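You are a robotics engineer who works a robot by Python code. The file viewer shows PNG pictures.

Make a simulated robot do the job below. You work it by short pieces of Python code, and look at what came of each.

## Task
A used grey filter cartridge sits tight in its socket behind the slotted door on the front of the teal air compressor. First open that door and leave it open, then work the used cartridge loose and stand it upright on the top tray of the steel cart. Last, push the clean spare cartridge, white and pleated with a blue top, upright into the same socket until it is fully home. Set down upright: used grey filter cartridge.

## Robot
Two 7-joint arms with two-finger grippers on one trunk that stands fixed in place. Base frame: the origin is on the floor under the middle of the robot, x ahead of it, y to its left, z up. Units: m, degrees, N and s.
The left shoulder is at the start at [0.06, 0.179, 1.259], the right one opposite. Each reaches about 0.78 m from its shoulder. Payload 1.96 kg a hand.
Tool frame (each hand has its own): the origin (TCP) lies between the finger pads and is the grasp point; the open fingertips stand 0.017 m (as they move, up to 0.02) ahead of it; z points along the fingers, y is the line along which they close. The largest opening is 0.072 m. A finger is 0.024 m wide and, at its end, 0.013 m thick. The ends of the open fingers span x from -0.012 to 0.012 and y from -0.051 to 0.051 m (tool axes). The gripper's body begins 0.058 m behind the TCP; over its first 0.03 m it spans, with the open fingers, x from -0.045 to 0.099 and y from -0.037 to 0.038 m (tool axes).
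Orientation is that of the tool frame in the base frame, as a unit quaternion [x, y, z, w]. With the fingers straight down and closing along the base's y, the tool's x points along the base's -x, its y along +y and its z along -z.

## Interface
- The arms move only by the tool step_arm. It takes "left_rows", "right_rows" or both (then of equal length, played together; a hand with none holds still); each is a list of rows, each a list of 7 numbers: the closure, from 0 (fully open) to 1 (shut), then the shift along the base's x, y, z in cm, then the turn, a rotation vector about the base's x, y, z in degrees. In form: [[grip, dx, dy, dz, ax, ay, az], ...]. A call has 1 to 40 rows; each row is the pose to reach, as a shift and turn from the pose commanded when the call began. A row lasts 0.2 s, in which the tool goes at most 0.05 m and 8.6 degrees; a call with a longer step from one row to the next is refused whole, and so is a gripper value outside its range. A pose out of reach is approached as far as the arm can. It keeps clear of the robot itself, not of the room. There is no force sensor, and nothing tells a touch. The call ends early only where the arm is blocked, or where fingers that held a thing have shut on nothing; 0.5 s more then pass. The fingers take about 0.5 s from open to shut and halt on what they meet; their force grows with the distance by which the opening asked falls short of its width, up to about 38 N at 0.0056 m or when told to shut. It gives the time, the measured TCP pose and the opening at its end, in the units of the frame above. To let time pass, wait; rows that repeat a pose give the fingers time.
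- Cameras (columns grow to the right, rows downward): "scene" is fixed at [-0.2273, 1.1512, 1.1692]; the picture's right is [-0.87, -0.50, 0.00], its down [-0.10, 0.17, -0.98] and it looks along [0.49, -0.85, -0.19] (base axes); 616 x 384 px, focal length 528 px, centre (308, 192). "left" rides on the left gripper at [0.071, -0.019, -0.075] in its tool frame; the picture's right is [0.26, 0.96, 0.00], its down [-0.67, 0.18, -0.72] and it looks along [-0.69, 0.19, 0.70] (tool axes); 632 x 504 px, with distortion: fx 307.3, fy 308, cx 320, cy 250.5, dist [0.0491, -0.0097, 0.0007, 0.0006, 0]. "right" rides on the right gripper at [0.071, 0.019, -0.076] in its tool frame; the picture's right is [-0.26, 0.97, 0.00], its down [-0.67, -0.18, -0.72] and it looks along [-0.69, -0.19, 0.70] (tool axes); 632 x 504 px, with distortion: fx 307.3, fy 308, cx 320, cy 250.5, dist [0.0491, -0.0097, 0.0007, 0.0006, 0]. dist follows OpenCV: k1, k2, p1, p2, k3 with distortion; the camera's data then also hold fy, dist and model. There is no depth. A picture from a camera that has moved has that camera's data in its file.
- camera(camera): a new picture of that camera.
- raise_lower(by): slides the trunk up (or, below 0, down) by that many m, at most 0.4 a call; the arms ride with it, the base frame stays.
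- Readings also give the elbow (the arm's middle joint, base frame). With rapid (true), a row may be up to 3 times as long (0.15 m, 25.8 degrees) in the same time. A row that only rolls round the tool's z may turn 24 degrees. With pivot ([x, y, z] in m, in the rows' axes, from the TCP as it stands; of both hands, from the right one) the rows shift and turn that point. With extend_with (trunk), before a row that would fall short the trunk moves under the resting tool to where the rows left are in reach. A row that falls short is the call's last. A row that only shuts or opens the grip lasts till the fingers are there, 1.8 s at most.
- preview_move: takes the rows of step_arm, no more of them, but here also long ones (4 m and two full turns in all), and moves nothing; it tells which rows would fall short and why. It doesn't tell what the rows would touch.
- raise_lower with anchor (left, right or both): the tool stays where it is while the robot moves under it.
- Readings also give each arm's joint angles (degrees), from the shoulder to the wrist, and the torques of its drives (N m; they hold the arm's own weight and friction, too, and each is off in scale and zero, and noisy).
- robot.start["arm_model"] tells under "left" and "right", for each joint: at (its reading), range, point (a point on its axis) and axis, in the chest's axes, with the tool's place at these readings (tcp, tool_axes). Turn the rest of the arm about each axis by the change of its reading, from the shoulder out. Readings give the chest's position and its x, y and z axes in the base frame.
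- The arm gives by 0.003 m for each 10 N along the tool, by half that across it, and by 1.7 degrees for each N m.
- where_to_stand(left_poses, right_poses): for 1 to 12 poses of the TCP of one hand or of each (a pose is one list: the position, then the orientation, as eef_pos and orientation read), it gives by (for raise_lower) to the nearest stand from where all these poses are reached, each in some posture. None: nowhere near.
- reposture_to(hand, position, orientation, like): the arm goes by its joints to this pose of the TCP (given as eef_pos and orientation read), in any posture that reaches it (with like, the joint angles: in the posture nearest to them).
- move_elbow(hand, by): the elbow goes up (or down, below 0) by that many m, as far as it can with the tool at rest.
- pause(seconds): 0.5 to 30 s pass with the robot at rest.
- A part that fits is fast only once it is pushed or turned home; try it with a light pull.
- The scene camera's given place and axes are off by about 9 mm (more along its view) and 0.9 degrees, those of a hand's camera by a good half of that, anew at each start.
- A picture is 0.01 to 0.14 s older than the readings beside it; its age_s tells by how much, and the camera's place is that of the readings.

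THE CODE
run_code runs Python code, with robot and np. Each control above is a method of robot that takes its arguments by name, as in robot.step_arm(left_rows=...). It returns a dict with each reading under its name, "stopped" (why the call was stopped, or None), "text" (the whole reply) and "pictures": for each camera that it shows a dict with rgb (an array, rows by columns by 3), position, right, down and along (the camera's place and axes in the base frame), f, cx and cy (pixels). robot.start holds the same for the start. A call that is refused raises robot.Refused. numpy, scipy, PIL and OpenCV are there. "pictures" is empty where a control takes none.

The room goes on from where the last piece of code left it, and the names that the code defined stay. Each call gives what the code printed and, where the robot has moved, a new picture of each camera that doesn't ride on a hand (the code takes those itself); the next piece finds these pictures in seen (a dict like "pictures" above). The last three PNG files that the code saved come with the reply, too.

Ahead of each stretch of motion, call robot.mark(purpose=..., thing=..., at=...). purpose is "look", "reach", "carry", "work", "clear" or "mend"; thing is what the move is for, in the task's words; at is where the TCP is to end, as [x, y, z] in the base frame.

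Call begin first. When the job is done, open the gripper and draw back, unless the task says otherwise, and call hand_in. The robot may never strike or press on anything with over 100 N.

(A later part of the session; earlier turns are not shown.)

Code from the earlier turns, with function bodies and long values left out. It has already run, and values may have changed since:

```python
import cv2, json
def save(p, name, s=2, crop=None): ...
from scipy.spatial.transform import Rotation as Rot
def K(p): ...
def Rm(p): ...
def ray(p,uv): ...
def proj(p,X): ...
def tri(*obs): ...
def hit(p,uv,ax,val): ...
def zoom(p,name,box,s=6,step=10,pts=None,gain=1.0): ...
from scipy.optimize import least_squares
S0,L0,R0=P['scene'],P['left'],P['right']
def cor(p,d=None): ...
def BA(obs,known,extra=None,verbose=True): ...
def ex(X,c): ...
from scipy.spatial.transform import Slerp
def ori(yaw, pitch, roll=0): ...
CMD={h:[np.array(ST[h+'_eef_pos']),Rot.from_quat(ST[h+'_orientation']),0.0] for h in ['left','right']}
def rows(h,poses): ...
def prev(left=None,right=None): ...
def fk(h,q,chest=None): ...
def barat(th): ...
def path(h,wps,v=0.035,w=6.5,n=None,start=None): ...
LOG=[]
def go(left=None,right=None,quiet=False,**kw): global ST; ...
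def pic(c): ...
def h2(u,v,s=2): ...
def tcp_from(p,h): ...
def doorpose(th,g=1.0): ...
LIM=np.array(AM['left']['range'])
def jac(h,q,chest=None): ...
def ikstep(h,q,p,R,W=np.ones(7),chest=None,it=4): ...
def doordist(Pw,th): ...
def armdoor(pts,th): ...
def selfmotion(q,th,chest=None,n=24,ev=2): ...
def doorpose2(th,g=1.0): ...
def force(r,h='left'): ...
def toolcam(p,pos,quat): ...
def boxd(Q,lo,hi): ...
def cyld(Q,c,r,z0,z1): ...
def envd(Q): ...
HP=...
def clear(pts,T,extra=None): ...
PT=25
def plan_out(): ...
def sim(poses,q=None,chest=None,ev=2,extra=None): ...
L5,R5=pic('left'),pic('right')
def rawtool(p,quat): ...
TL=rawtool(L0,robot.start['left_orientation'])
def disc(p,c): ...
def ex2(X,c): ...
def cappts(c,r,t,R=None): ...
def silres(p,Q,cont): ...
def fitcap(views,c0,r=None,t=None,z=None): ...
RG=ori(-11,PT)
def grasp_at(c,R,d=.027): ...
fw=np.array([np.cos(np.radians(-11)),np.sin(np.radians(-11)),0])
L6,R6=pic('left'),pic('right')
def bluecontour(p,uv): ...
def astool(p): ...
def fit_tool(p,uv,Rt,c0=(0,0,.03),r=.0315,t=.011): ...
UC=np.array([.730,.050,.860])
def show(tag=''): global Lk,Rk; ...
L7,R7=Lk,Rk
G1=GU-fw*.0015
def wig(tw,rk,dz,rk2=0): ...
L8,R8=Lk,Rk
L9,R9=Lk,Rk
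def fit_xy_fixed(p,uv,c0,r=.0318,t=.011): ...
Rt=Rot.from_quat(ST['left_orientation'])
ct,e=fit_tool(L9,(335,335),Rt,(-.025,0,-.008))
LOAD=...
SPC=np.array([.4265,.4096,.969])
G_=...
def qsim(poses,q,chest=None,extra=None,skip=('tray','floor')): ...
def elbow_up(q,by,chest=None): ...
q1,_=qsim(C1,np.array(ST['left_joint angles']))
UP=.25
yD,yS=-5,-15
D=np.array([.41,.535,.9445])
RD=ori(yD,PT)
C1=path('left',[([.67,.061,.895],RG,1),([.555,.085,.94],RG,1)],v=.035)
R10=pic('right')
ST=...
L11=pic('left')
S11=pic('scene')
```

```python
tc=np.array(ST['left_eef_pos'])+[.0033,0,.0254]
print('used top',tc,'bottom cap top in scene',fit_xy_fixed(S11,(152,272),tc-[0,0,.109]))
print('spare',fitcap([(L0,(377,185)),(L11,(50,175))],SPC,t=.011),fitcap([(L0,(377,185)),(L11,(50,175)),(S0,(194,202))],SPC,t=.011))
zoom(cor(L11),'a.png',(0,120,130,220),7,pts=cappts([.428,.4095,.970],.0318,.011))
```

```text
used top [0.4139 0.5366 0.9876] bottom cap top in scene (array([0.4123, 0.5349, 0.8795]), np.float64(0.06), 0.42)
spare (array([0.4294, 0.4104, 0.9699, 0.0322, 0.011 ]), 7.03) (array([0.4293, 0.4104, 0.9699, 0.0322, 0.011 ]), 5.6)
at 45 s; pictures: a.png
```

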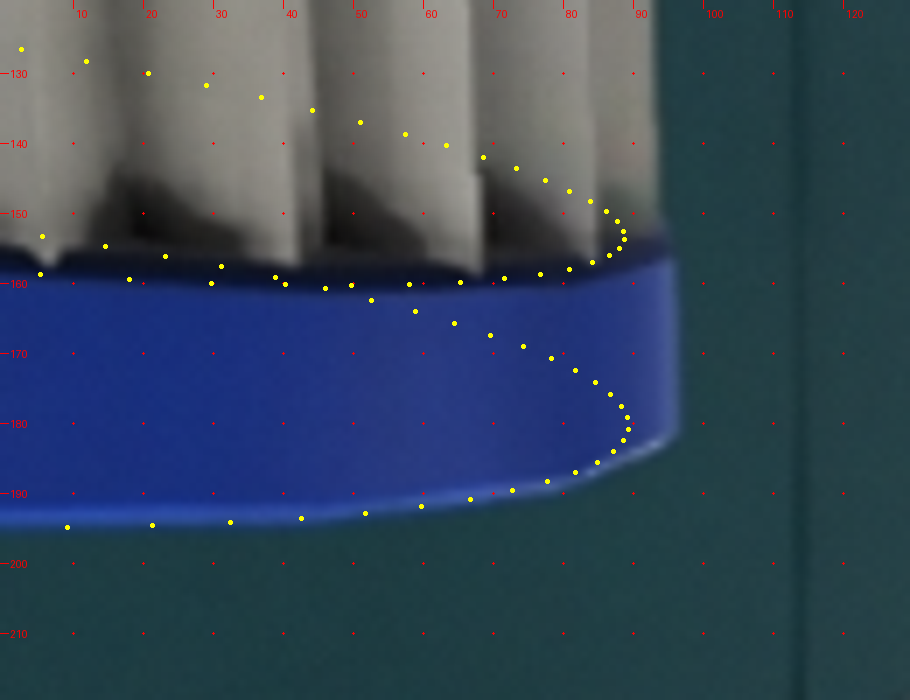

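```python
hd=lambda y:np.array([np.cos(np.radians(y)),np.sin(np.radians(y)),0])
pc=CMD['left'][0].copy(); D2=pc-[0,0,.0187]
go([(pc-[0,0,.009],RD,1),(pc-[0,0,.0155],RD,1),(D2,RD,1)],quiet=True); print(ST['left_eef_pos'],ST['left_joint torques'])
S12=pic('scene'); b=fit_xy_fixed(S12,(152,283),[.4123,.5349,.8615]); print(b)
SPC=np.array([.4293,.4104,.970]); RS=ori(yS,PT); GS=grasp_at(SPC,RS)
if abs(b[0][2]-.8615)<.0015 and not ST['stopped']:
    pb=D2-hd(yD)*.068+[0,0,.008]
    robot.mark(purpose='clear',thing='used grey filter cartridge',at=pb.tolist())
    go([(D2,RD,0),(D2-hd(yD)*.008,RD,0),(D2-hd(yD)*.028+[0,0,.002],RD,0),(D2-hd(yD)*.053+[0,0,.006],RD,0),(pb,RD,0)],quiet=True)
    E=path('left',[(GS-hd(yS)*.072+[0,.015,.008],RS,0),(GS-hd(yS)*.052+[0,0,.003],RS,0)],v=.035)
    q,a=qsim(E,np.array(ST['left_joint angles'])); print(q.round(0),a)
    print('finger-spare',min(cyld(p+R.apply(HP),SPC,.032,.85,.97).min() for p,R,g in E),'finger-used',min(cyld(p+R.apply(HP),[.413,.536],.032,.85,.97).min() for p,R,g in E))
S13=pic('scene'); zoom(S13,'b.png',(90,140,290,310),5)
```

```text
left err mm [ 0.6  0.9 -1.8] deg [0.  0.  0.7] stopped None
[0.4106, 0.5359, 0.944] [0.04, -14.89, -3.26, -1.46, 0.49, -0.88, 0.03]
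(array([0.4125, 0.5352, 0.8609]), np.float64(-0.11), 0.41)
left err mm [-1.1  2.4 -2.4] deg [0.  0.1 0.7] stopped None
[ 23. 103. -37.  87. -37. -95.  23.] ((0.052, 'elb', 'door', 5), 18, 5)
finger-spare 0.029427975839336262 finger-used 0.005035738539445951
at 48 s; pictures: scene, b.png
```

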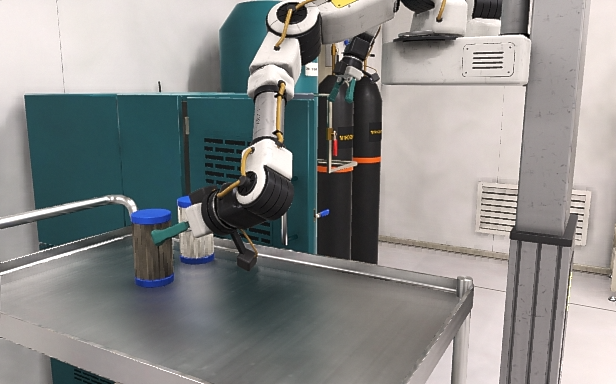

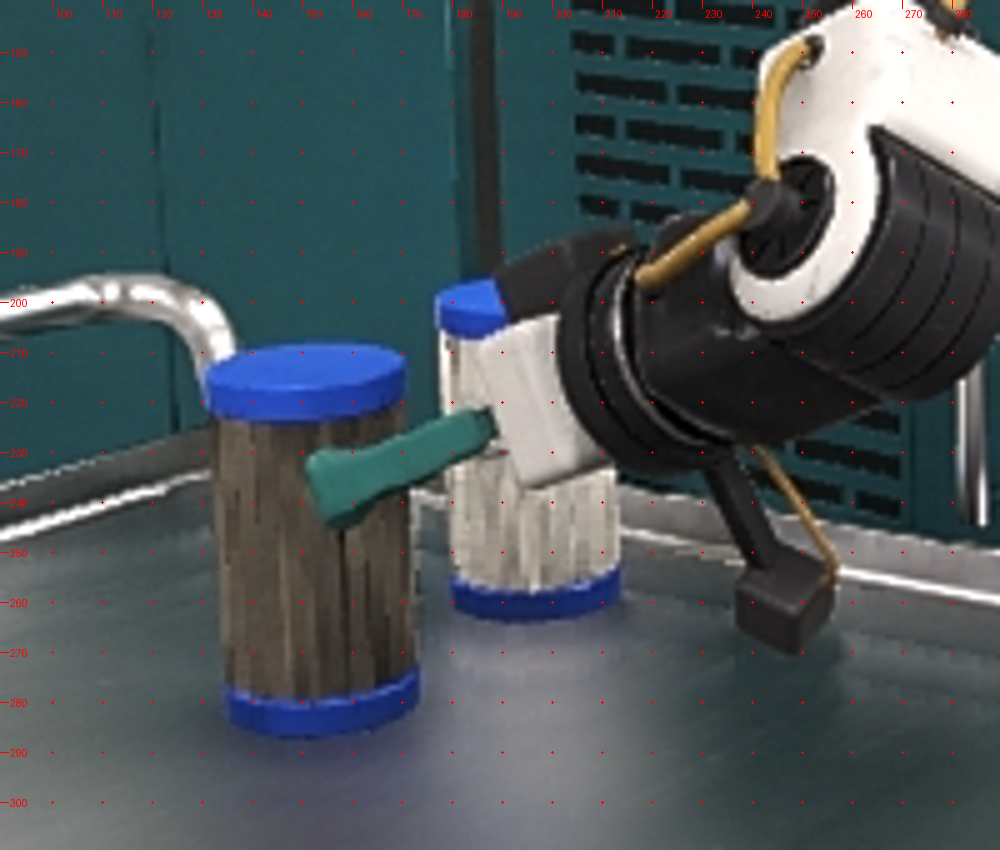

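```python
E=path('left',[([.330,.485,.955],ori(-9,PT),0),(GS-hd(yS)*.078+[0,.008,.008],RS,0),(GS-hd(yS)*.05+[0,-.001,.004],RS,0)],v=.035)
q,a=qsim(E,np.array(ST['left_joint angles'])); print(q.round(0),a)
cs,cu=min(cyld(p+R.apply(HP),SPC,.032,.85,.97).min() for p,R,g in E),min(cyld(p+R.apply(HP),[.413,.536],.032,.85,.97).min() for p,R,g in E); print(cs,cu)
if cu>.018 and cs>.015:
    robot.mark(purpose='reach',thing='clean spare cartridge',at=GS.tolist())
    go(E,quiet=True); print(ST['left_eef_pos'],ST['left_grip_width'])
    L14=pic('left'); save(L14,'a.png',1.5)
    Rt=Rot.from_quat(ST['left_orientation']); uv=proj(cor(L14),SPC-hd(yS)*.03-[0,0,.005])[0]
    ct,e=fit_tool(L14,uv,Rt,(-.04,0,.035),r=.032); off=Rt.apply(ct); print(ct,e,off,'cmd+off',CMD['left'][0]+off,'meas+off',ST['left_eef_pos']+off)
    print('earlier used',fit_tool(L6,(313,260),RG,(-.04,0,.035),r=.032))
```

```text
[ 23. 103. -37.  87. -37. -95.  23.] ((0.052, 'elb', 'door', 5), 16, 6)
0.027381999809125215 0.021575692463698712
left err mm [-0.3  0.  -2.3] deg [-0.1  0.3  0.6] stopped None
[0.3772, 0.4233, 0.9464] 0.0719
[-0.0419  0.0016  0.037 ] 0.62 [ 0.0501 -0.0112  0.0221] cmd+off [0.4276 0.4121 0.9707] meas+off [0.4273 0.4121 0.9685]
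earlier used (array([-0.042 , -0.0008,  0.0368]), 0.6)
at 50 s; pictures: scene, a.png
```

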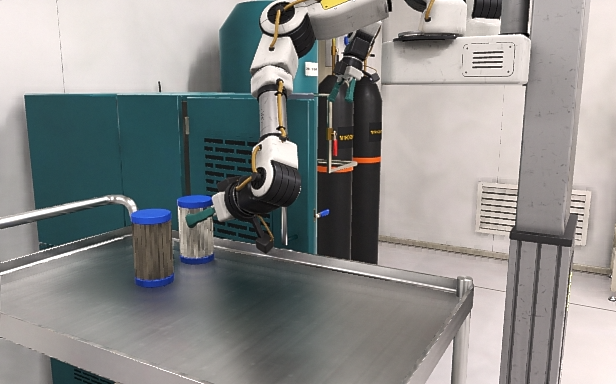

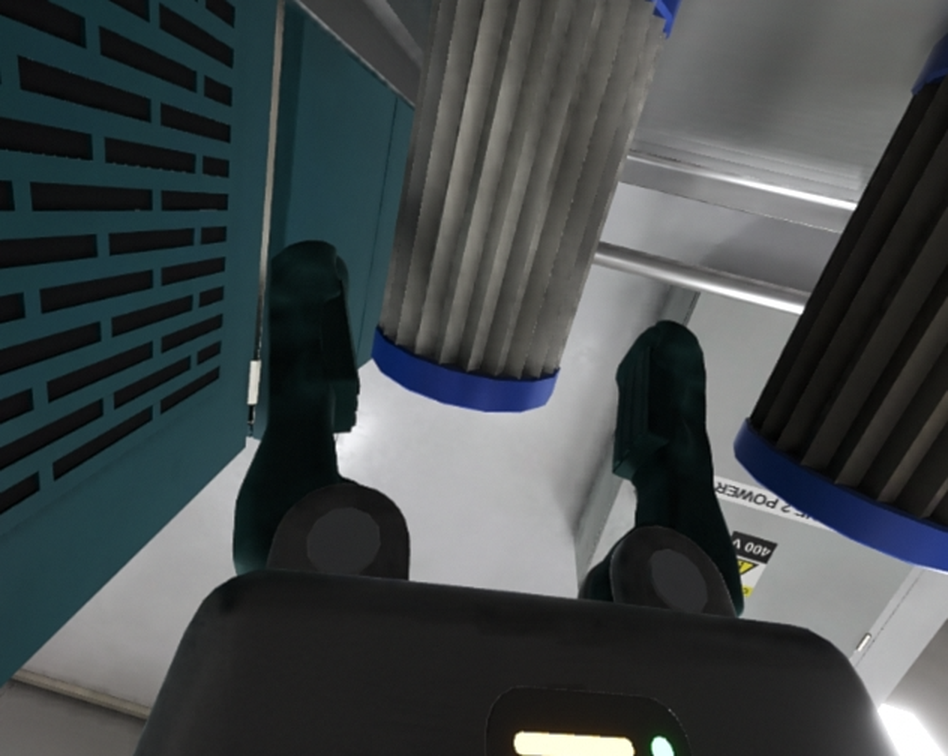

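```python
GS2=CMD['left'][0]+hd(yS+.5)*.0432+np.cross([0,0,1],hd(yS))*.0014-[0,0,.0033]
go(path('left',[(GS2,RS,0)],n=4)+[(GS2,RS,1.0)],quiet=True); print(ST['left_eef_pos'],ST['left_grip_width'])
L15=pic('left'); save(L15,'a.png',1.5); S15=pic('scene'); zoom(S15,'b.png',(120,150,300,300),5)
print(fit_tool(L15,(335,333),RS,(-.025,0,-.008),r=.032),fit_tool(L9,(335,335),RG,(-.025,0,-.008),r=.032))
F=path('left',[(GS2+[0.003,0,.08],RS,1),([.46,.385,1.22],RS,1),([.485,.32,1.284],ori(-14,PT),1),([.515,.19,1.287],ori(-12.5,PT),1),([.535,.11,1.258],ori(-11.5,PT),1),([.555,.085,.94+UP],RG,1)],v=.04)
q,a=qsim(F,np.array(ST['left_joint angles']),extra=LOAD); print(q.round(0),a,len(F))
```

```text
left err mm [-1.5 -0.8 -1.3] deg [-0.1  0.3  0.6] stopped None
[0.4182, 0.413, 0.9441] 0.0665
(array([-0.0264,  0.0007, -0.0019]), 3.24) (array([-0.0259,  0.0004, -0.0066]), 3.45)
[-58.  57. -50. 121.  -8. -49.  47.] ((0.039, 'load', 'door', 11), 13, 10) 19
at 52 s; pictures: scene, a.png, b.png
```

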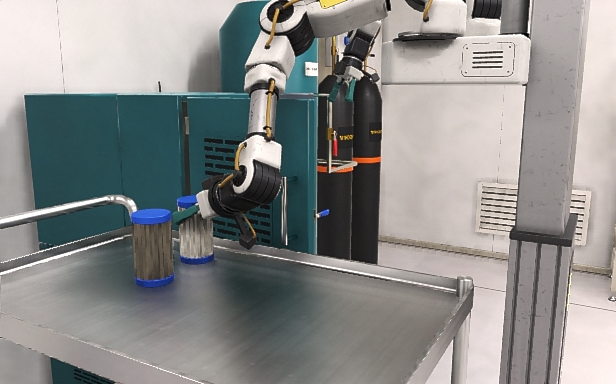

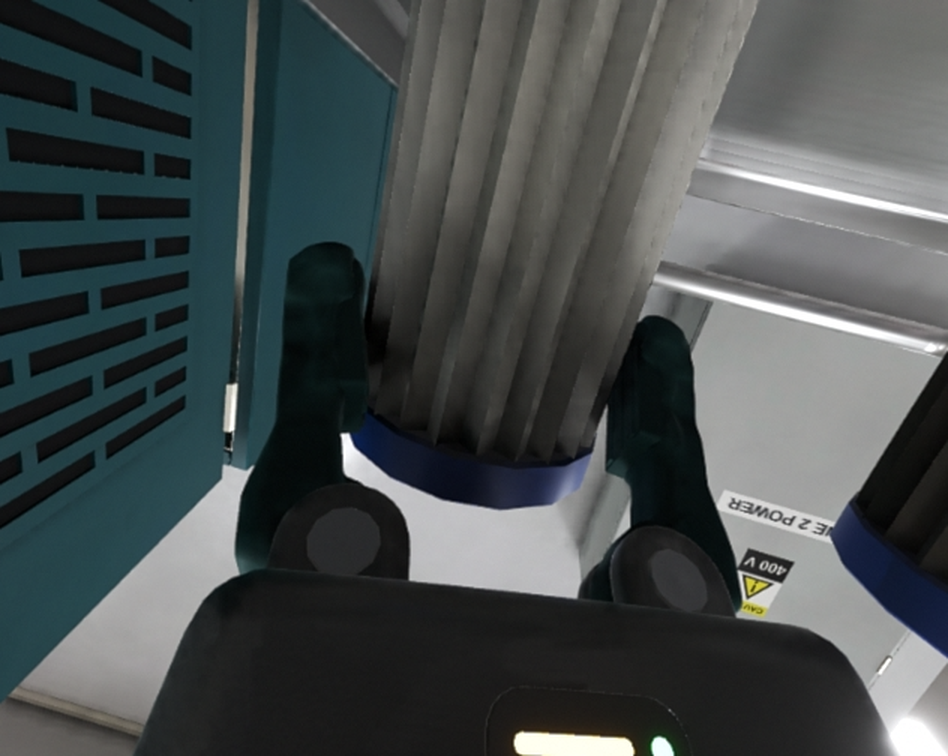

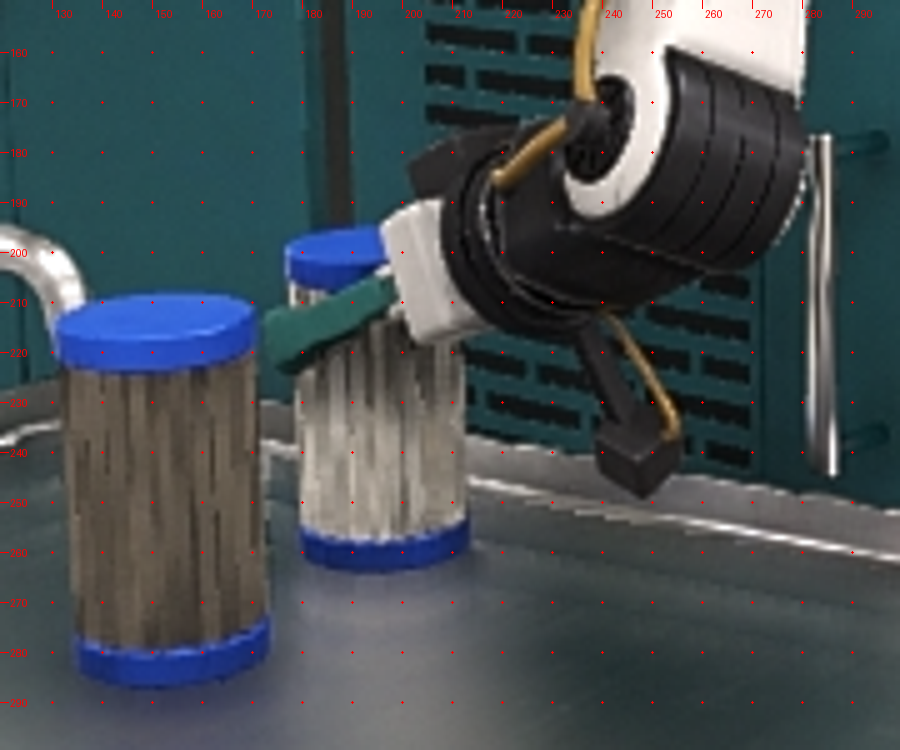

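```python
G2=G1-fw*.003
robot.mark(purpose='carry',thing='clean spare cartridge',at=G2.tolist())
if 'every row' in prev(F)['text']:
    go(F,quiet=True); print(ST['left_joint angles'],ST['left_grip_width'])
    if not ST['stopped'] and ST['left_grip_width']>.06:
        ST=robot.raise_lower(by=-UP); print(ST['stopped'],ST['left_eef_pos'],ST['left_joint angles'])
        for h in CMD: CMD[h][0]=CMD[h][0]-[0,0,UP]
        G_=path('left',[([.67,.061,.895],RG,1),(G2+[0,0,.033],RG,1)],v=.033)
        q,a=qsim(G_,np.array(ST['left_joint angles']),extra=LOAD); print(q.round(0),a)
        if not ST['stopped'] and a[0][0]>.03: go(G_)
show(); L16,R16=Lk,Rk
zoom(R16,'c.png',(275,230,355,300),12,gain=1.8)
```

```text
every row is in reach
left err mm [ 3.5 -1.  -2.2] deg [0.  0.2 0.5] stopped None
[-58.7, 58.1, -50.7, 121.2, -7.3, -48.2, 48.0] 0.0665
None [0.5586, 0.0841, 0.9403] [-59.1, 58.7, -51.2, 121.0, -7.4, -48.2, 48.8]
[-35.  84. -43.  63. -11. -26.  56.] ((0.063, 'wrist', 'door', 0), 28, 10)
t: 63.0
left_eef_pos: [0.7254, 0.0489, 0.8658]
left_orientation: [0.076, 0.84, -0.048, 0.535]
left_grip_width: 0.0665
left_joint angles: [-34.7, 83.8, -42.4, 63.2, -9.3, -24.5, 53.7]
left_joint torques: [-0.11, -19.33, -5.15, -4.14, 0.29, -0.85, 0.07]
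left_elbow: [0.2981, 0.0402, 1.1197]
right_eef_pos: [0.4561, -0.2702, 0.901]
right_orientation: [-0.506, 0.84, 0.101, 0.165]
right_grip_width: 0.0721
right_joint angles: [35.9, 36.9, 14.6, 109.8, 24.0, 35.3, -106.3]
right_joint torques: [0.27, -11.79, 0.63, -4.12, 0.13, 0.3, -0.1]
right_elbow: [0.2168, -0.2813, 1.3135]
left joints allow a turn about the tool's z of: [100.0, -290.0]
trunk travel left (down, up): [-0.664, 0.326]
chest position: [0.0038, -0.0005, 1.1182]
chest axes: [[1.0, 0.0, -0.0027], [0.0, 1.0, 0.001], [0.0027, -0.001, 1.0]]
left err mm [ 1.9 -2.7 -1.9] deg [0.  0.  0.7] stopped None
at 63 s; pictures: scene, a.png, b.png, c.png
```

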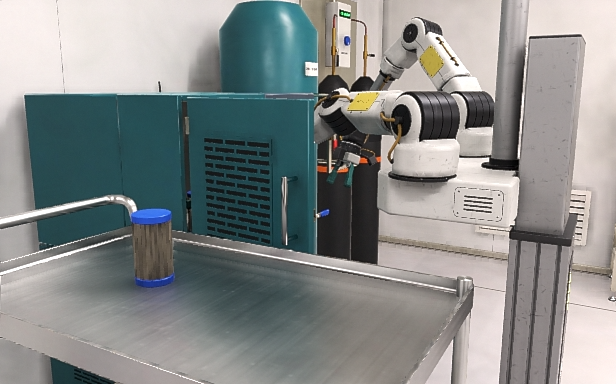

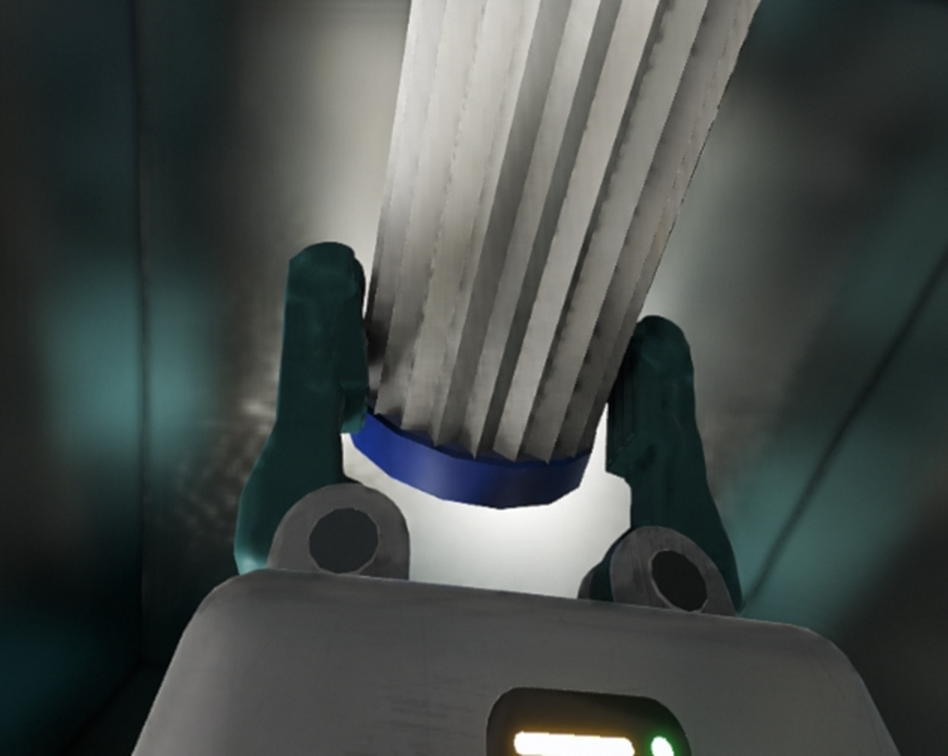

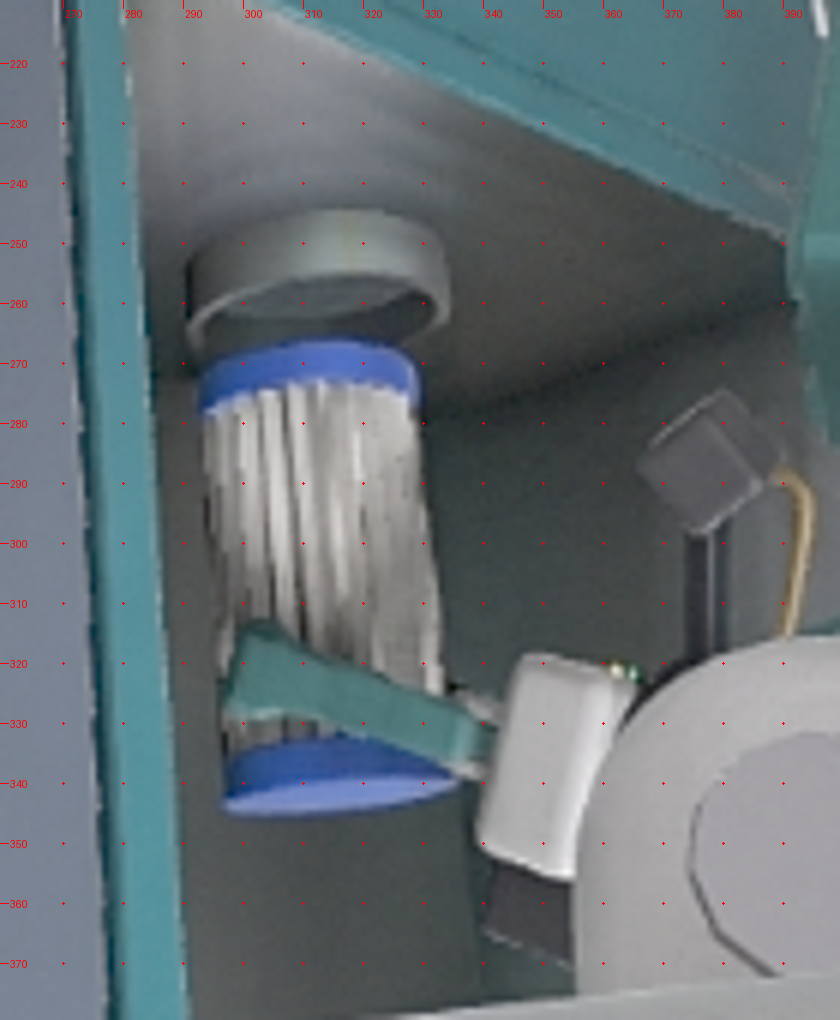

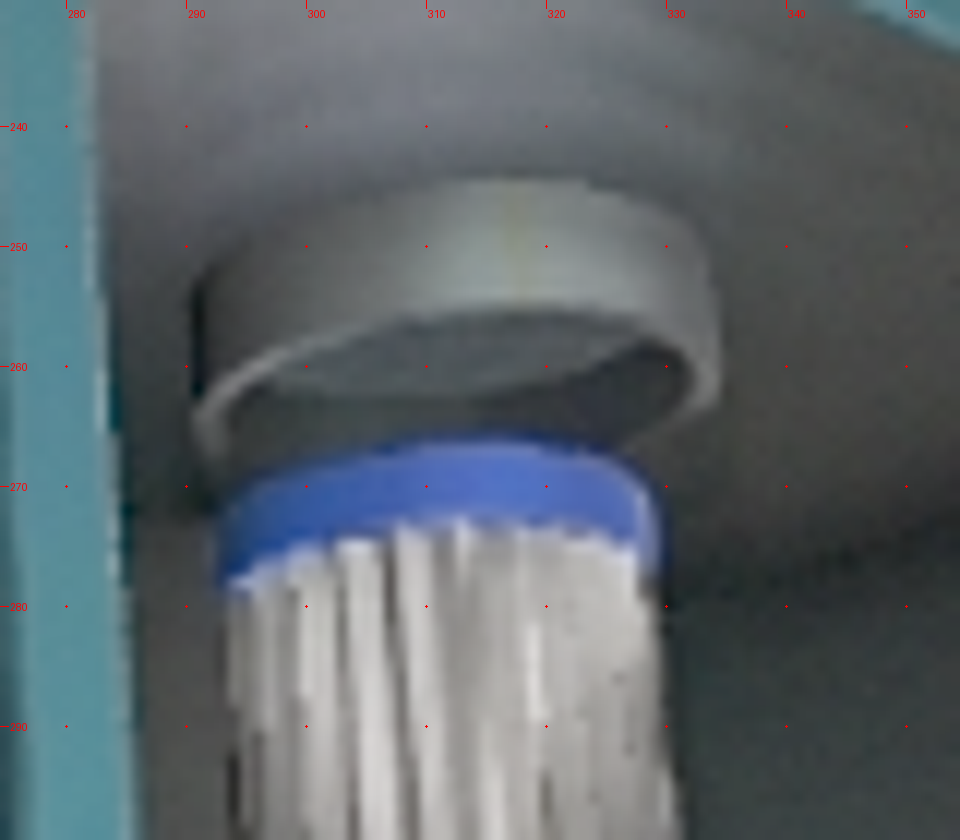

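```python
for r_ in LOG:
    if r_['left_eef_pos'][0]>.67:
        pts,T,J=jac('left',np.array(r_['left_joint angles']),[0,0,0]); Ax=np.array(r_['chest axes']).T
        print(r_['t'],r_['left_eef_pos'],Ax@pts[7]+r_['chest position'],Ax@pts[7]+[.0027,-.001,1.118])
for n_,p in (('L6',L6),('L7',L7),('L8',L8),('L9',L9),('L16',L16)):
    Rt=Rm(p)@Rm(TL).T; print(n_,p['position']-Rt@TL['position'])
def edges(p,rowsv=(10,60,110,150)):
    out=[]
    a=p['rgb'].astype(float)
    for v in rowsv:
        g=np.linalg.norm(np.diff(a[v-1:v+2].mean(0),axis=0),axis=1)
        l0=int(272-v*.12); r0=int(512-v*.36)
        out.append((v,l0-12+int(g[l0-12:l0+12].argmax()),r0-16+int(g[r0-16:r0+16].argmax())))
    return out
for p in (L7,L9,L16): print(edges(p))
```

```text
28.0 [0.6802, 0.0607, 0.8373] [0.6796 0.0582 0.8385] [0.6799 0.059  0.8382]
29.9 [0.728, 0.0518, 0.8331] [0.7259 0.0496 0.8348] [0.7262 0.0505 0.8345]
32.0 [0.7251, 0.051, 0.8392] [0.7237 0.0516 0.8402] [0.7237 0.0509 0.8406]
34.1 [0.7251, 0.051, 0.8742] [0.7231 0.0514 0.8753] [0.7232 0.0508 0.8757]
63.0 [0.7254, 0.0489, 0.8658] [0.7247 0.0485 0.8669] [0.7236 0.048  0.8667]
L6 [0.6803 0.0601 0.838 ]
L7 [0.7275 0.0503 0.8357]
L8 [0.7264 0.0506 0.8382]
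L9 [0.7265 0.0509 0.8745]
L16 [0.7264 0.0493 0.8667]
[(10, 269, 508), (60, 262, 488), (110, 255, 476), (150, 249, 460)]
[(10, 269, 516), (60, 262, 496), (110, 255, 476), (150, 249, 460)]
[(10, 272, 501), (60, 265, 482), (110, 257, 462), (150, 251, 447)]
at 63 s; pictures: none, as the robot has not moved
```

```python
G3=G2+[-.0043,.0028,0]
robot.mark(purpose='work',thing='clean spare cartridge',at=G3.tolist())
go([(G2+[-.003,.002,.030],RG,1),(G3+[0,0,.025],RG,1),(G3+[0,0,.021],RG,1),(G3+[0,0,.016],RG,1),(G3+[0,0,.012],RG,1)])
show(); L17,R17=Lk,Rk
zoom(R17,'c.png',(275,230,355,300),12,gain=1.8)
```

```text
t: 64.3
left_eef_pos: [0.7212, 0.0534, 0.8491]
left_orientation: [0.078, 0.837, -0.048, 0.54]
left_grip_width: 0.0665
left_joint angles: [-34.5, 87.0, -43.2, 61.9, -5.3, -25.9, 51.7]
left_joint torques: [-0.42, -12.87, -2.08, -1.95, -0.22, 0.04, 0.13]
left_elbow: [0.2989, 0.0444, 1.1085]
right_eef_pos: [0.4523, -0.2701, 0.9011]
right_orientation: [-0.506, 0.84, 0.101, 0.166]
right_grip_width: 0.0721
right_joint angles: [35.8, 37.1, 14.6, 109.6, 24.0, 35.3, -106.2]
right_joint torques: [-0.09, -11.96, 0.69, -4.41, 0.0, 0.29, -0.11]
right_elbow: [0.2179, -0.2831, 1.3128]
left joints allow a turn about the tool's z of: [90.0, -280.0]
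trunk travel left (down, up): [-0.664, 0.326]
chest position: [0.0016, -0.0019, 1.1195]
chest axes: [[1.0, 0.0001, -0.0008], [-0.0001, 1.0, 0.001], [0.0008, -0.001, 1.0]]
left err mm [ 2.  -1.   2.4] deg [ 0.1 -0.7  0.5] stopped None
at 64 s; pictures: scene, a.png, b.png, c.png
```

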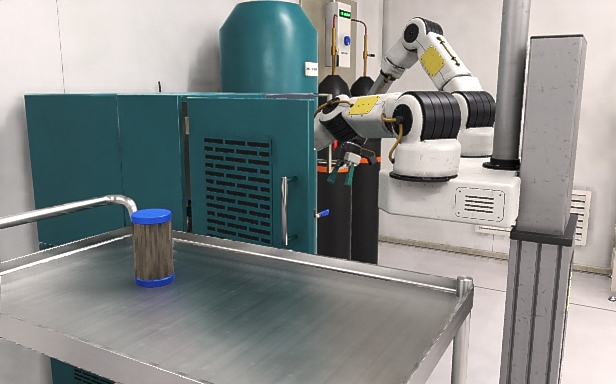

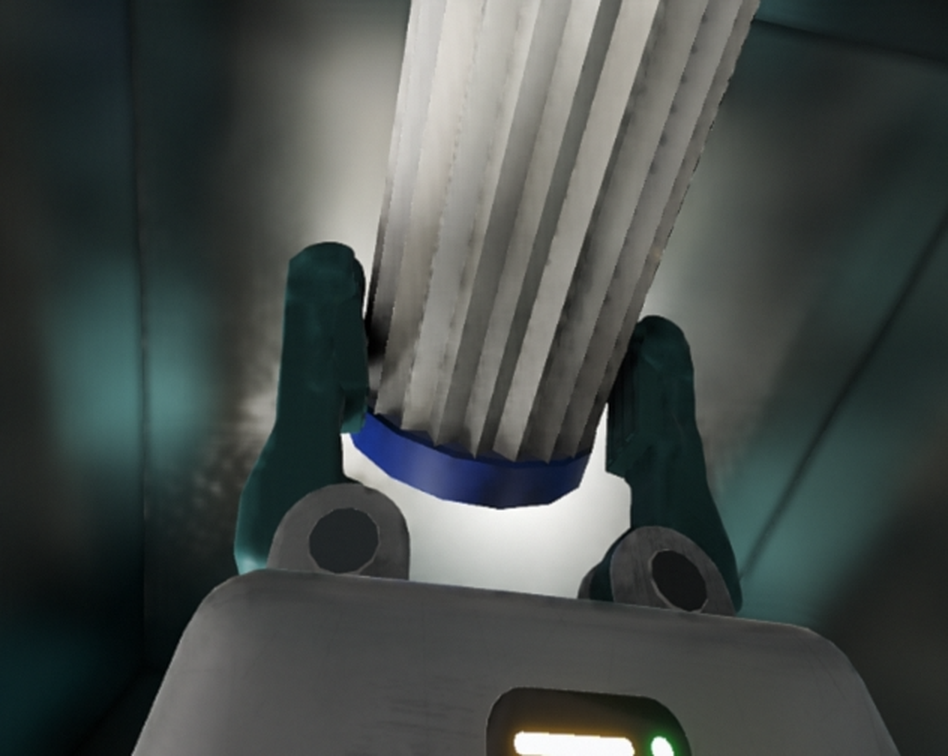

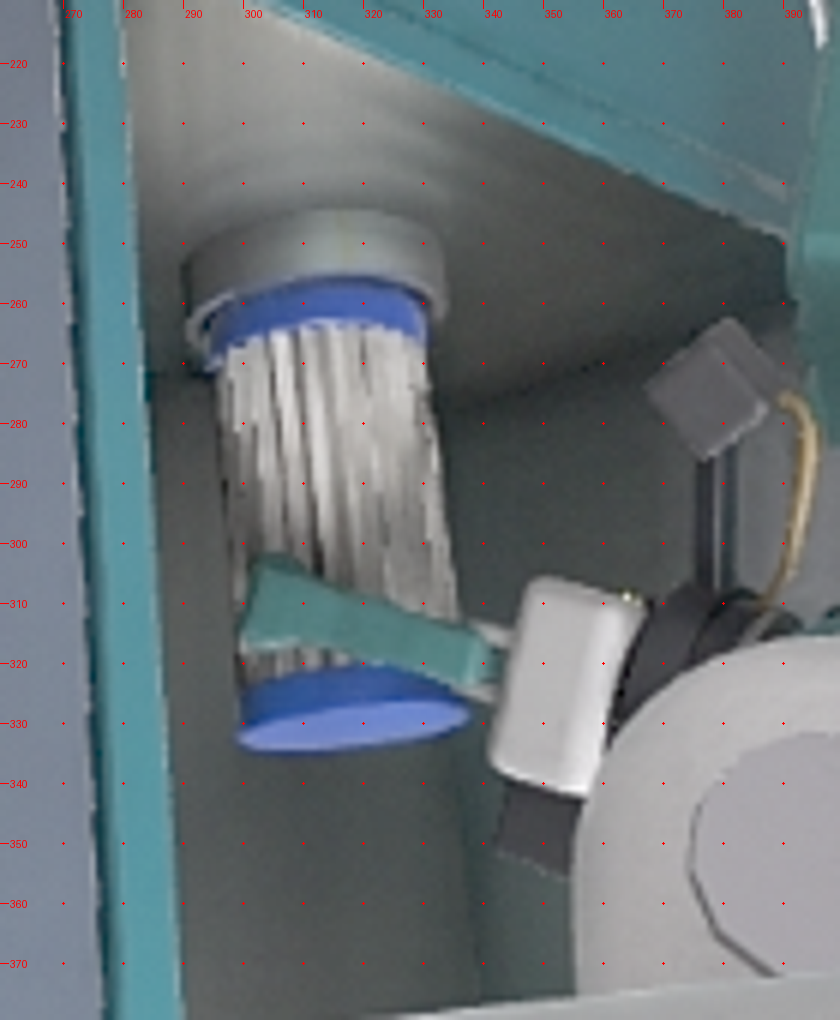

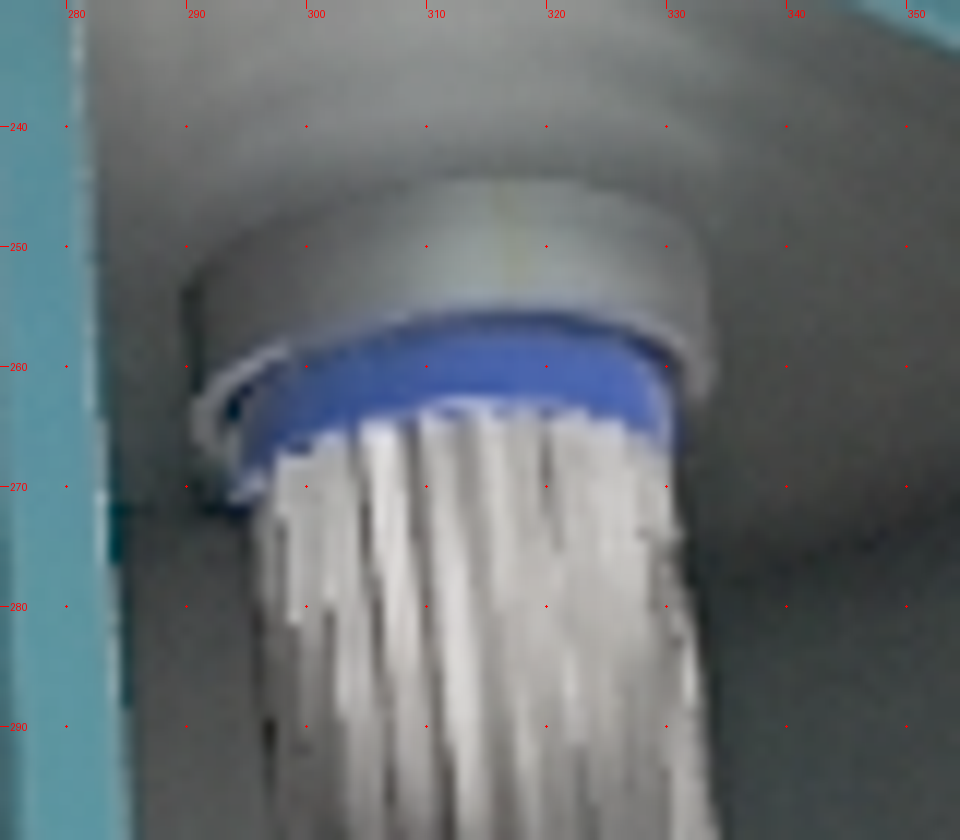

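```python
from scipy.ndimage import map_coordinates
def edgepts(p,vs=range(8,170,6)):
    a=cv2.GaussianBlur(p['rgb'].astype(np.float32),(0,0),.8); Lp_,Rp_=[],[]
    for v in vs:
        g=np.linalg.norm(np.gradient(a[v],axis=0),axis=1)
        for c,wd,o in ((272-v*.145,7,Lp_),(512-v*.39,14,Rp_)):
            c=int(c); i=c-wd+int(g[c-wd:c+wd].argmax()); d=(g[i-1]-g[i+1])/(2*(g[i-1]-2*g[i]+g[i+1])+1e-9); o.append((i+np.clip(d,-1,1),v))
    return np.array(Lp_),np.array(Rp_)
def axis_tool(p,rb=.0305):
    q=cor(astool(p)); Lp_,Rp_=edgepts(p); R=ori(0,PT)
    rays=[(R.apply(ray(q,tuple(uv))[0]),R.apply(ray(q,tuple(uv))[1])) for uv in np.vstack([Lp_,Rp_])]
    def f(x):
        a=np.array([x[0],x[1],0]); b=np.array([x[2],x[3],-.095]); d=b-a
        return [ (abs((o-a)@np.cross(v,d))/np.linalg.norm(np.cross(v,d))-rb)*3000 for o,v in rays]
    s=least_squares(f,[.005,0,.005,0],loss='cauchy',f_scale=.5,x_scale=.001); return (s.x*1000).round(1),round(float(np.median(abs(s.fun))),2)
for n_,p in (('L7',L7),('L8',L8),('L9',L9),('L11',L11),('L15',L15),('L16',L16),('L17',L17)):
    Rt=Rot.from_matrix(Rm(p)@Rm(TL).T); tcp=p['position']-Rt.apply(TL['position']); ax,e=axis_tool(p)
    b=tcp+Rt.apply(ori(0,PT).inv().apply([ax[2]/1000,ax[3]/1000,-.095]))
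    print(n_,ax,e,'tcp',tcp,'bottom',b,(Rt*RG.inv()).as_rotvec(degrees=True).round(2))
pts,T,J=jac('left',np.array(ST['left_joint angles']),[0,0,0]); print(np.array(ST['chest axes']).T@pts[7]+ST['chest position'])
t0=np.mean([r_['left_joint torques'] for r_ in LOG if r_['t'] in (29.9,63.0)],axis=0); dt=np.array(ST['left_joint torques'])-t0; print(dt); print(J[2],J[0],J[1],sep='\n')
zoom(L8,'a.png',(0,380,160,504),5,gain=2);zoom(L17,'b.png',(0,380,160,504),5,gain=2)
```

```text
L7 [-0.2 -0.4 -1.5 -1. ] 0.06 tcp [0.7275 0.0503 0.8357] bottom [0.7254 0.0494 0.7407] [-0.08  0.27  0.43]
L8 [ 0.1 -0.4 -1.5 -1. ] 0.07 tcp [0.7264 0.0506 0.8382] bottom [0.724  0.05   0.7432] [0.04 0.42 0.27]
L9 [ 0.2 -0.5 -1.5 -1. ] 0.07 tcp [0.7265 0.0509 0.8745] bottom [0.7247 0.05   0.7795] [-0.08  0.11  0.21]
L11 [ 0.2 -0.4 -1.3 -0.9] 0.04 tcp [0.411  0.536  0.9623] bottom [0.4093 0.5352 0.8673] [0.05 0.21 6.48]
L15 [ 5.3 -0.6  6.  -0.7] 0.22 tcp [0.4187 0.412  0.946 ] bottom [0.4239 0.4098 0.851 ] [-0.05  0.3  -3.4 ]
L16 [ 7.3 -0.6  5.6 -0.5] 0.1 tcp [0.7264 0.0493 0.8667] bottom [0.7317 0.0479 0.7717] [0.08 0.08 0.6 ]
L17 [ 5.2 -0.4  6.1 -0.7] 0.18 tcp [0.7208 0.0524 0.8493] bottom [0.7274 0.0509 0.7544] [ 0.17 -0.45  0.62]
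[0.7204 0.0519 0.8516]
[-0.51   5.43   2.895  1.515 -0.475  0.715  0.075]
[ 0.0008 -0.6147 -0.2718 -0.2593  0.0589 -0.1054 -0.0001]
[ 0.1242 -0.2207 -0.1582 -0.1665  0.0353 -0.0207 -0.    ]
[ 0.6605  0.1528 -0.2555  0.3888  0.045   0.1543 -0.    ]
at 64 s; pictures: a.png, b.png
```

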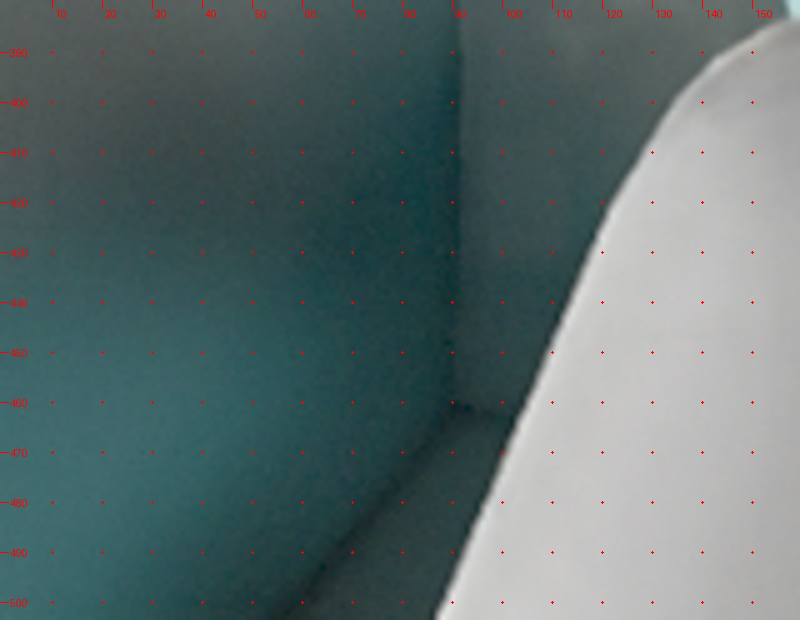

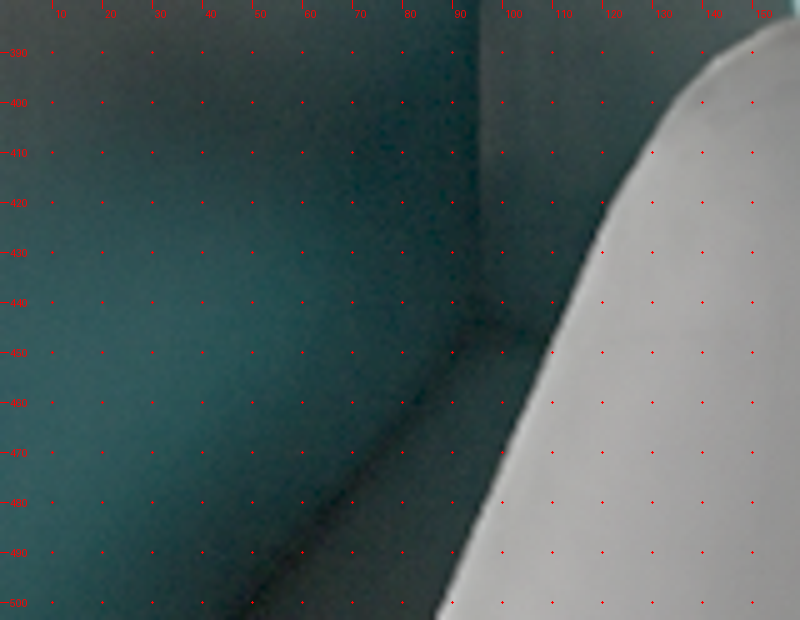

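```python
G4=G3+[-.0017,-.0014,0]
robot.mark(purpose='work',thing='clean spare cartridge',at=G4.tolist())
go([((G3+G4)/2+[0,0,.018],RG,1),(G4+[0,0,.019],RG,1),(G4+[0,0,.016],RG,1),(G4+[0,0,.013],RG,1),(G4+[0,0,.009],RG,1)])
def where(p):
    Rt=Rot.from_matrix(Rm(p)@Rm(TL).T); tcp=p['position']-Rt.apply(TL['position']); ax,e=axis_tool(p)
    b=tcp+Rt.apply(ori(0,PT).inv().apply([ax[2]/1000,ax[3]/1000,-.095]))
    print(ax,e,'tcp',tcp,'bottom',b,(Rt*RG.inv()).as_rotvec(degrees=True).round(2))
show(); L18,R18=Lk,Rk; where(Lk)
zoom(Rk,'c.png',(275,230,355,300),12,gain=1.8)
```

```text
t: 65.6
left_eef_pos: [0.7218, 0.053, 0.8413]
left_orientation: [0.076, 0.841, -0.047, 0.534]
left_grip_width: 0.0665
left_joint angles: [-35.0, 88.3, -44.4, 61.3, -5.7, -25.6, 53.9]
left_joint torques: [0.27, -19.36, -5.42, -3.64, 0.33, -0.93, 0.03]
left_elbow: [0.2979, 0.0437, 1.1014]
right_eef_pos: [0.4544, -0.2699, 0.9016]
right_orientation: [-0.506, 0.84, 0.101, 0.165]
right_grip_width: 0.0721
right_joint angles: [35.9, 36.9, 14.6, 109.8, 24.0, 35.3, -106.3]
right_joint torques: [0.09, -12.04, 0.9, -4.27, 0.06, 0.27, -0.15]
right_elbow: [0.2198, -0.2839, 1.3147]
left joints allow a turn about the tool's z of: [90.0, -280.0]
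trunk travel left (down, up): [-0.664, 0.326]
chest position: [0.0028, -0.0009, 1.1182]
chest axes: [[1.0, 0.0, -0.0027], [0.0, 1.0, 0.001], [0.0027, -0.001, 1.0]]
left err mm [ 4.3  0.  -2.4] deg [0.2 0.2 0.7] stopped None
[ 6.9 -0.5  4.6 -0.6] 0.11 tcp [0.7216 0.0506 0.8424] bottom [0.7256 0.0492 0.7473] [0.01 0.22 0.64]
at 66 s; pictures: scene, a.png, b.png, c.png
```

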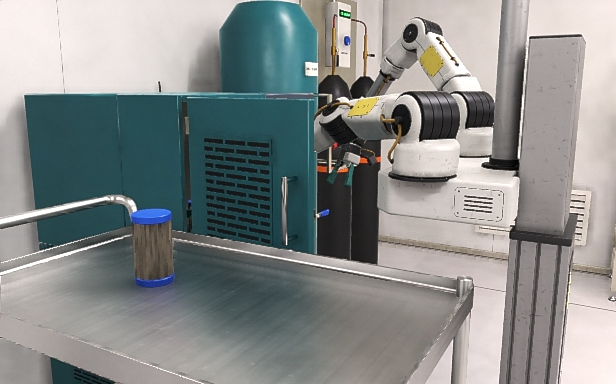

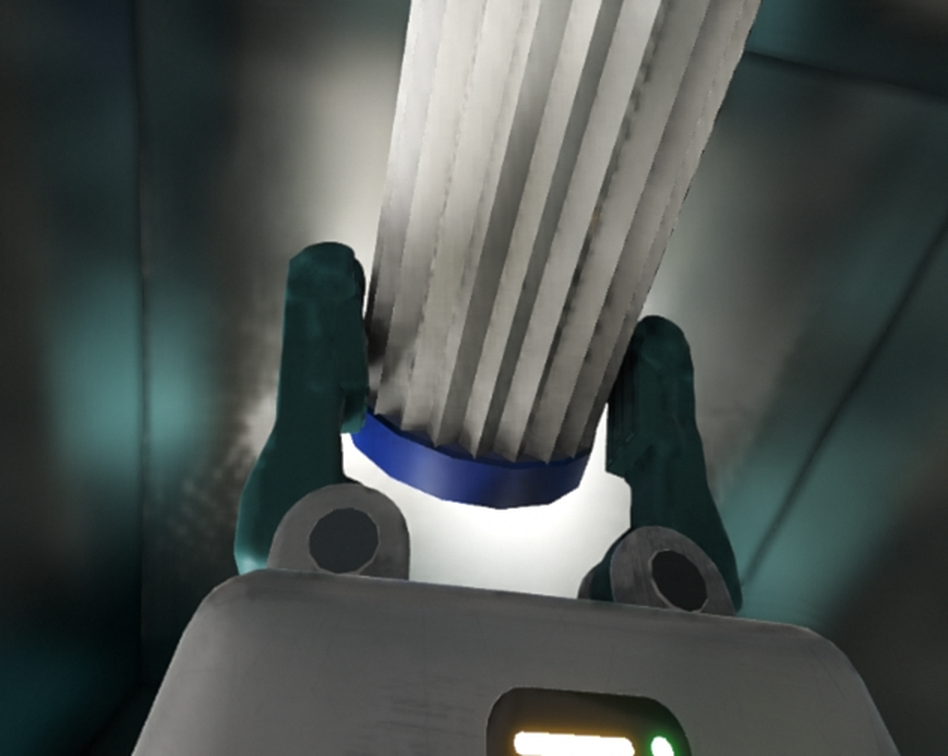

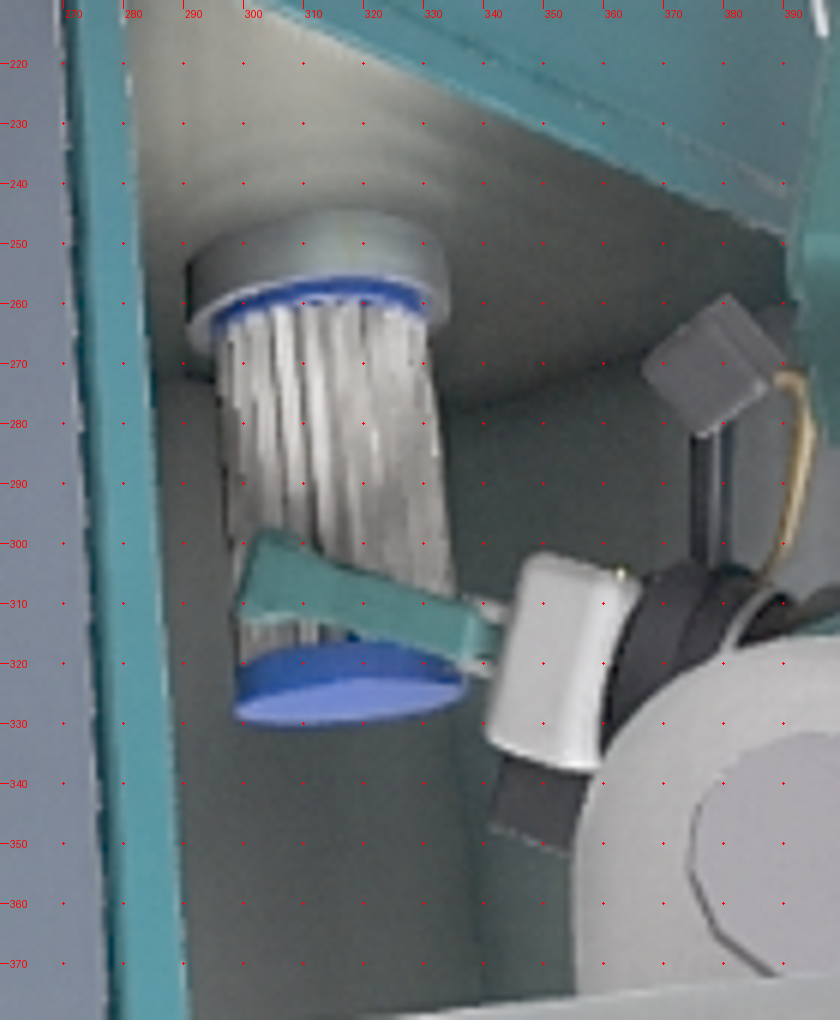

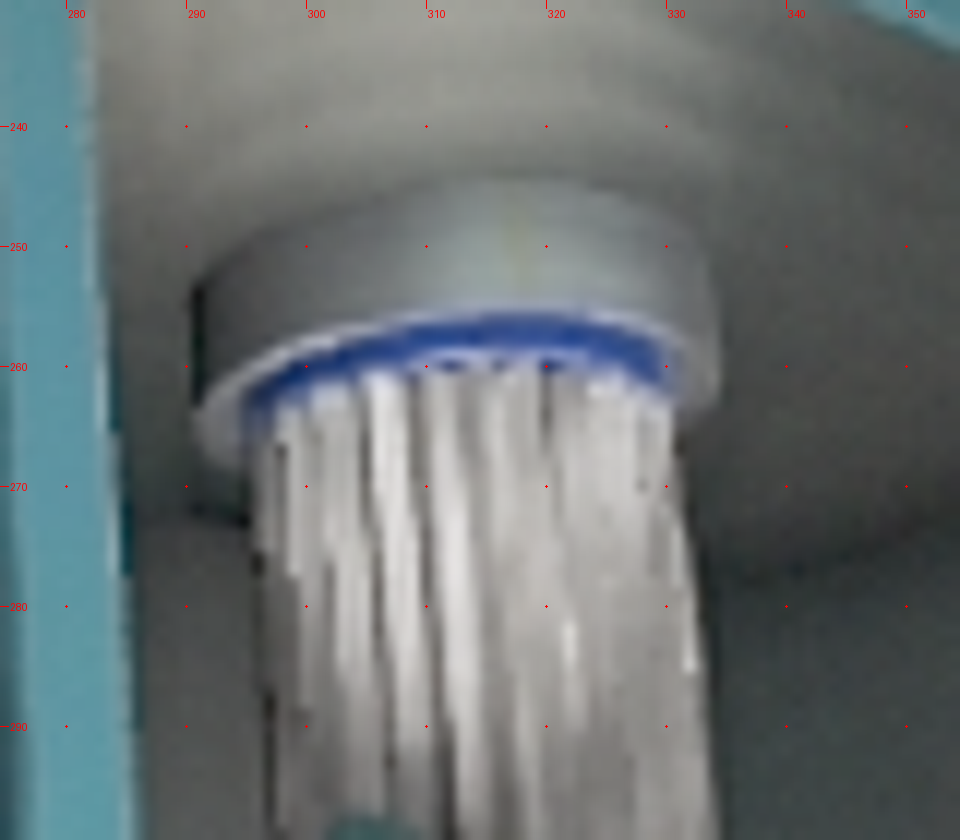

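```python
def pz(dz,pitch=0): return (G4+[0,0,dz],ori(-11,PT+pitch),1)
go([pz(.005),pz(.001),pz(-.003,.3),pz(-.006,.6),pz(-.009,.9)])
def topv(p):
    # height of the cap's far edge and of the socket's near rim in the right picture (px)
    a=p['rgb'].astype(float); g=a.mean(2)
    col=g[315:345,308:320].mean(1); d=-np.gradient(col); i=int(d.argmax()); w=d[i-2:i+3].clip(0); top=315+(np.arange(i-2,i+3)@w)/w.sum()
    ref=cv2.cvtColor(R6['rgb'],cv2.COLOR_RGB2GRAY).astype(np.float32)[120:215,240:360]; cur=cv2.cvtColor(p['rgb'],cv2.COLOR_RGB2GRAY).astype(np.float32)[120:215,240:360]
    _,M=cv2.findTransformECC(ref,cur,np.eye(2,3,dtype=np.float32),cv2.MOTION_TRANSLATION)
    return round(top,2),M[:,2].round(2),round(top-M[1,2],2)
show(); L19,R19=Lk,Rk; where(Lk)
for n_,p in (('R5',R5),('R6',R6),('R7',R7),('R8',R8),('R17',R17),('R18',R18),('R19',R19)): print(n_,topv(p))
```

```text
t: 66.9
left_eef_pos: [0.7208, 0.0523, 0.8345]
left_orientation: [0.075, 0.839, -0.048, 0.537]
left_grip_width: 0.0665
left_joint angles: [-34.2, 90.6, -44.5, 58.3, -3.6, -25.0, 52.9]
left_joint torques: [-1.1, -4.63, 1.3, 0.27, -1.01, 1.08, -0.02]
left_elbow: [0.2948, 0.0472, 1.0926]
right_eef_pos: [0.4538, -0.27, 0.9019]
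right_orientation: [-0.507, 0.84, 0.101, 0.165]
right_grip_width: 0.0721
right_joint angles: [35.7, 37.4, 14.5, 109.3, 23.9, 35.3, -106.1]
right_joint torques: [0.55, -12.84, 0.9, -3.77, 0.11, 0.21, -0.14]
right_elbow: [0.2217, -0.2844, 1.3124]
left joints allow a turn about the tool's z of: [90.0, -280.0]
trunk travel left (down, up): [-0.664, 0.326]
chest position: [-0.001, -0.0002, 1.1187]
chest axes: [[1.0, 0.0002, 0.0011], [-0.0002, 1.0, 0.0007], [-0.0011, -0.0007, 1.0]]
left err mm [ 3.3 -0.7  8.8] deg [-0.2 -1.1  0.8] stopped None
[ 7.  -0.5  4.6 -0.6] 0.11 tcp [0.7203 0.0515 0.8344] bottom [0.7251 0.0497 0.7394] [-0.21 -0.19  0.53]
R5 (np.float64(325.52), array([-0.38, -0.13], dtype=float32), np.float64(325.65))
R6 (np.float64(325.49), array([0., 0.], dtype=float32), np.float64(325.49))
R7 (np.float64(325.89), array([-0.04,  0.12], dtype=float32), np.float64(325.77))
R8 (np.float64(328.27), array([-0.01,  0.11], dtype=float32), np.float64(328.16))
R17 (np.float64(334.35), array([-0.56, -0.12], dtype=float32), np.float64(334.47))
R18 (np.float64(329.88), array([-0.08, -0.05], dtype=float32), np.float64(329.93))
R19 (np.float64(325.27), array([-1.11, -0.14], dtype=float32), np.float64(325.41))
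at 67 s; pictures: scene, a.png, b.png
```

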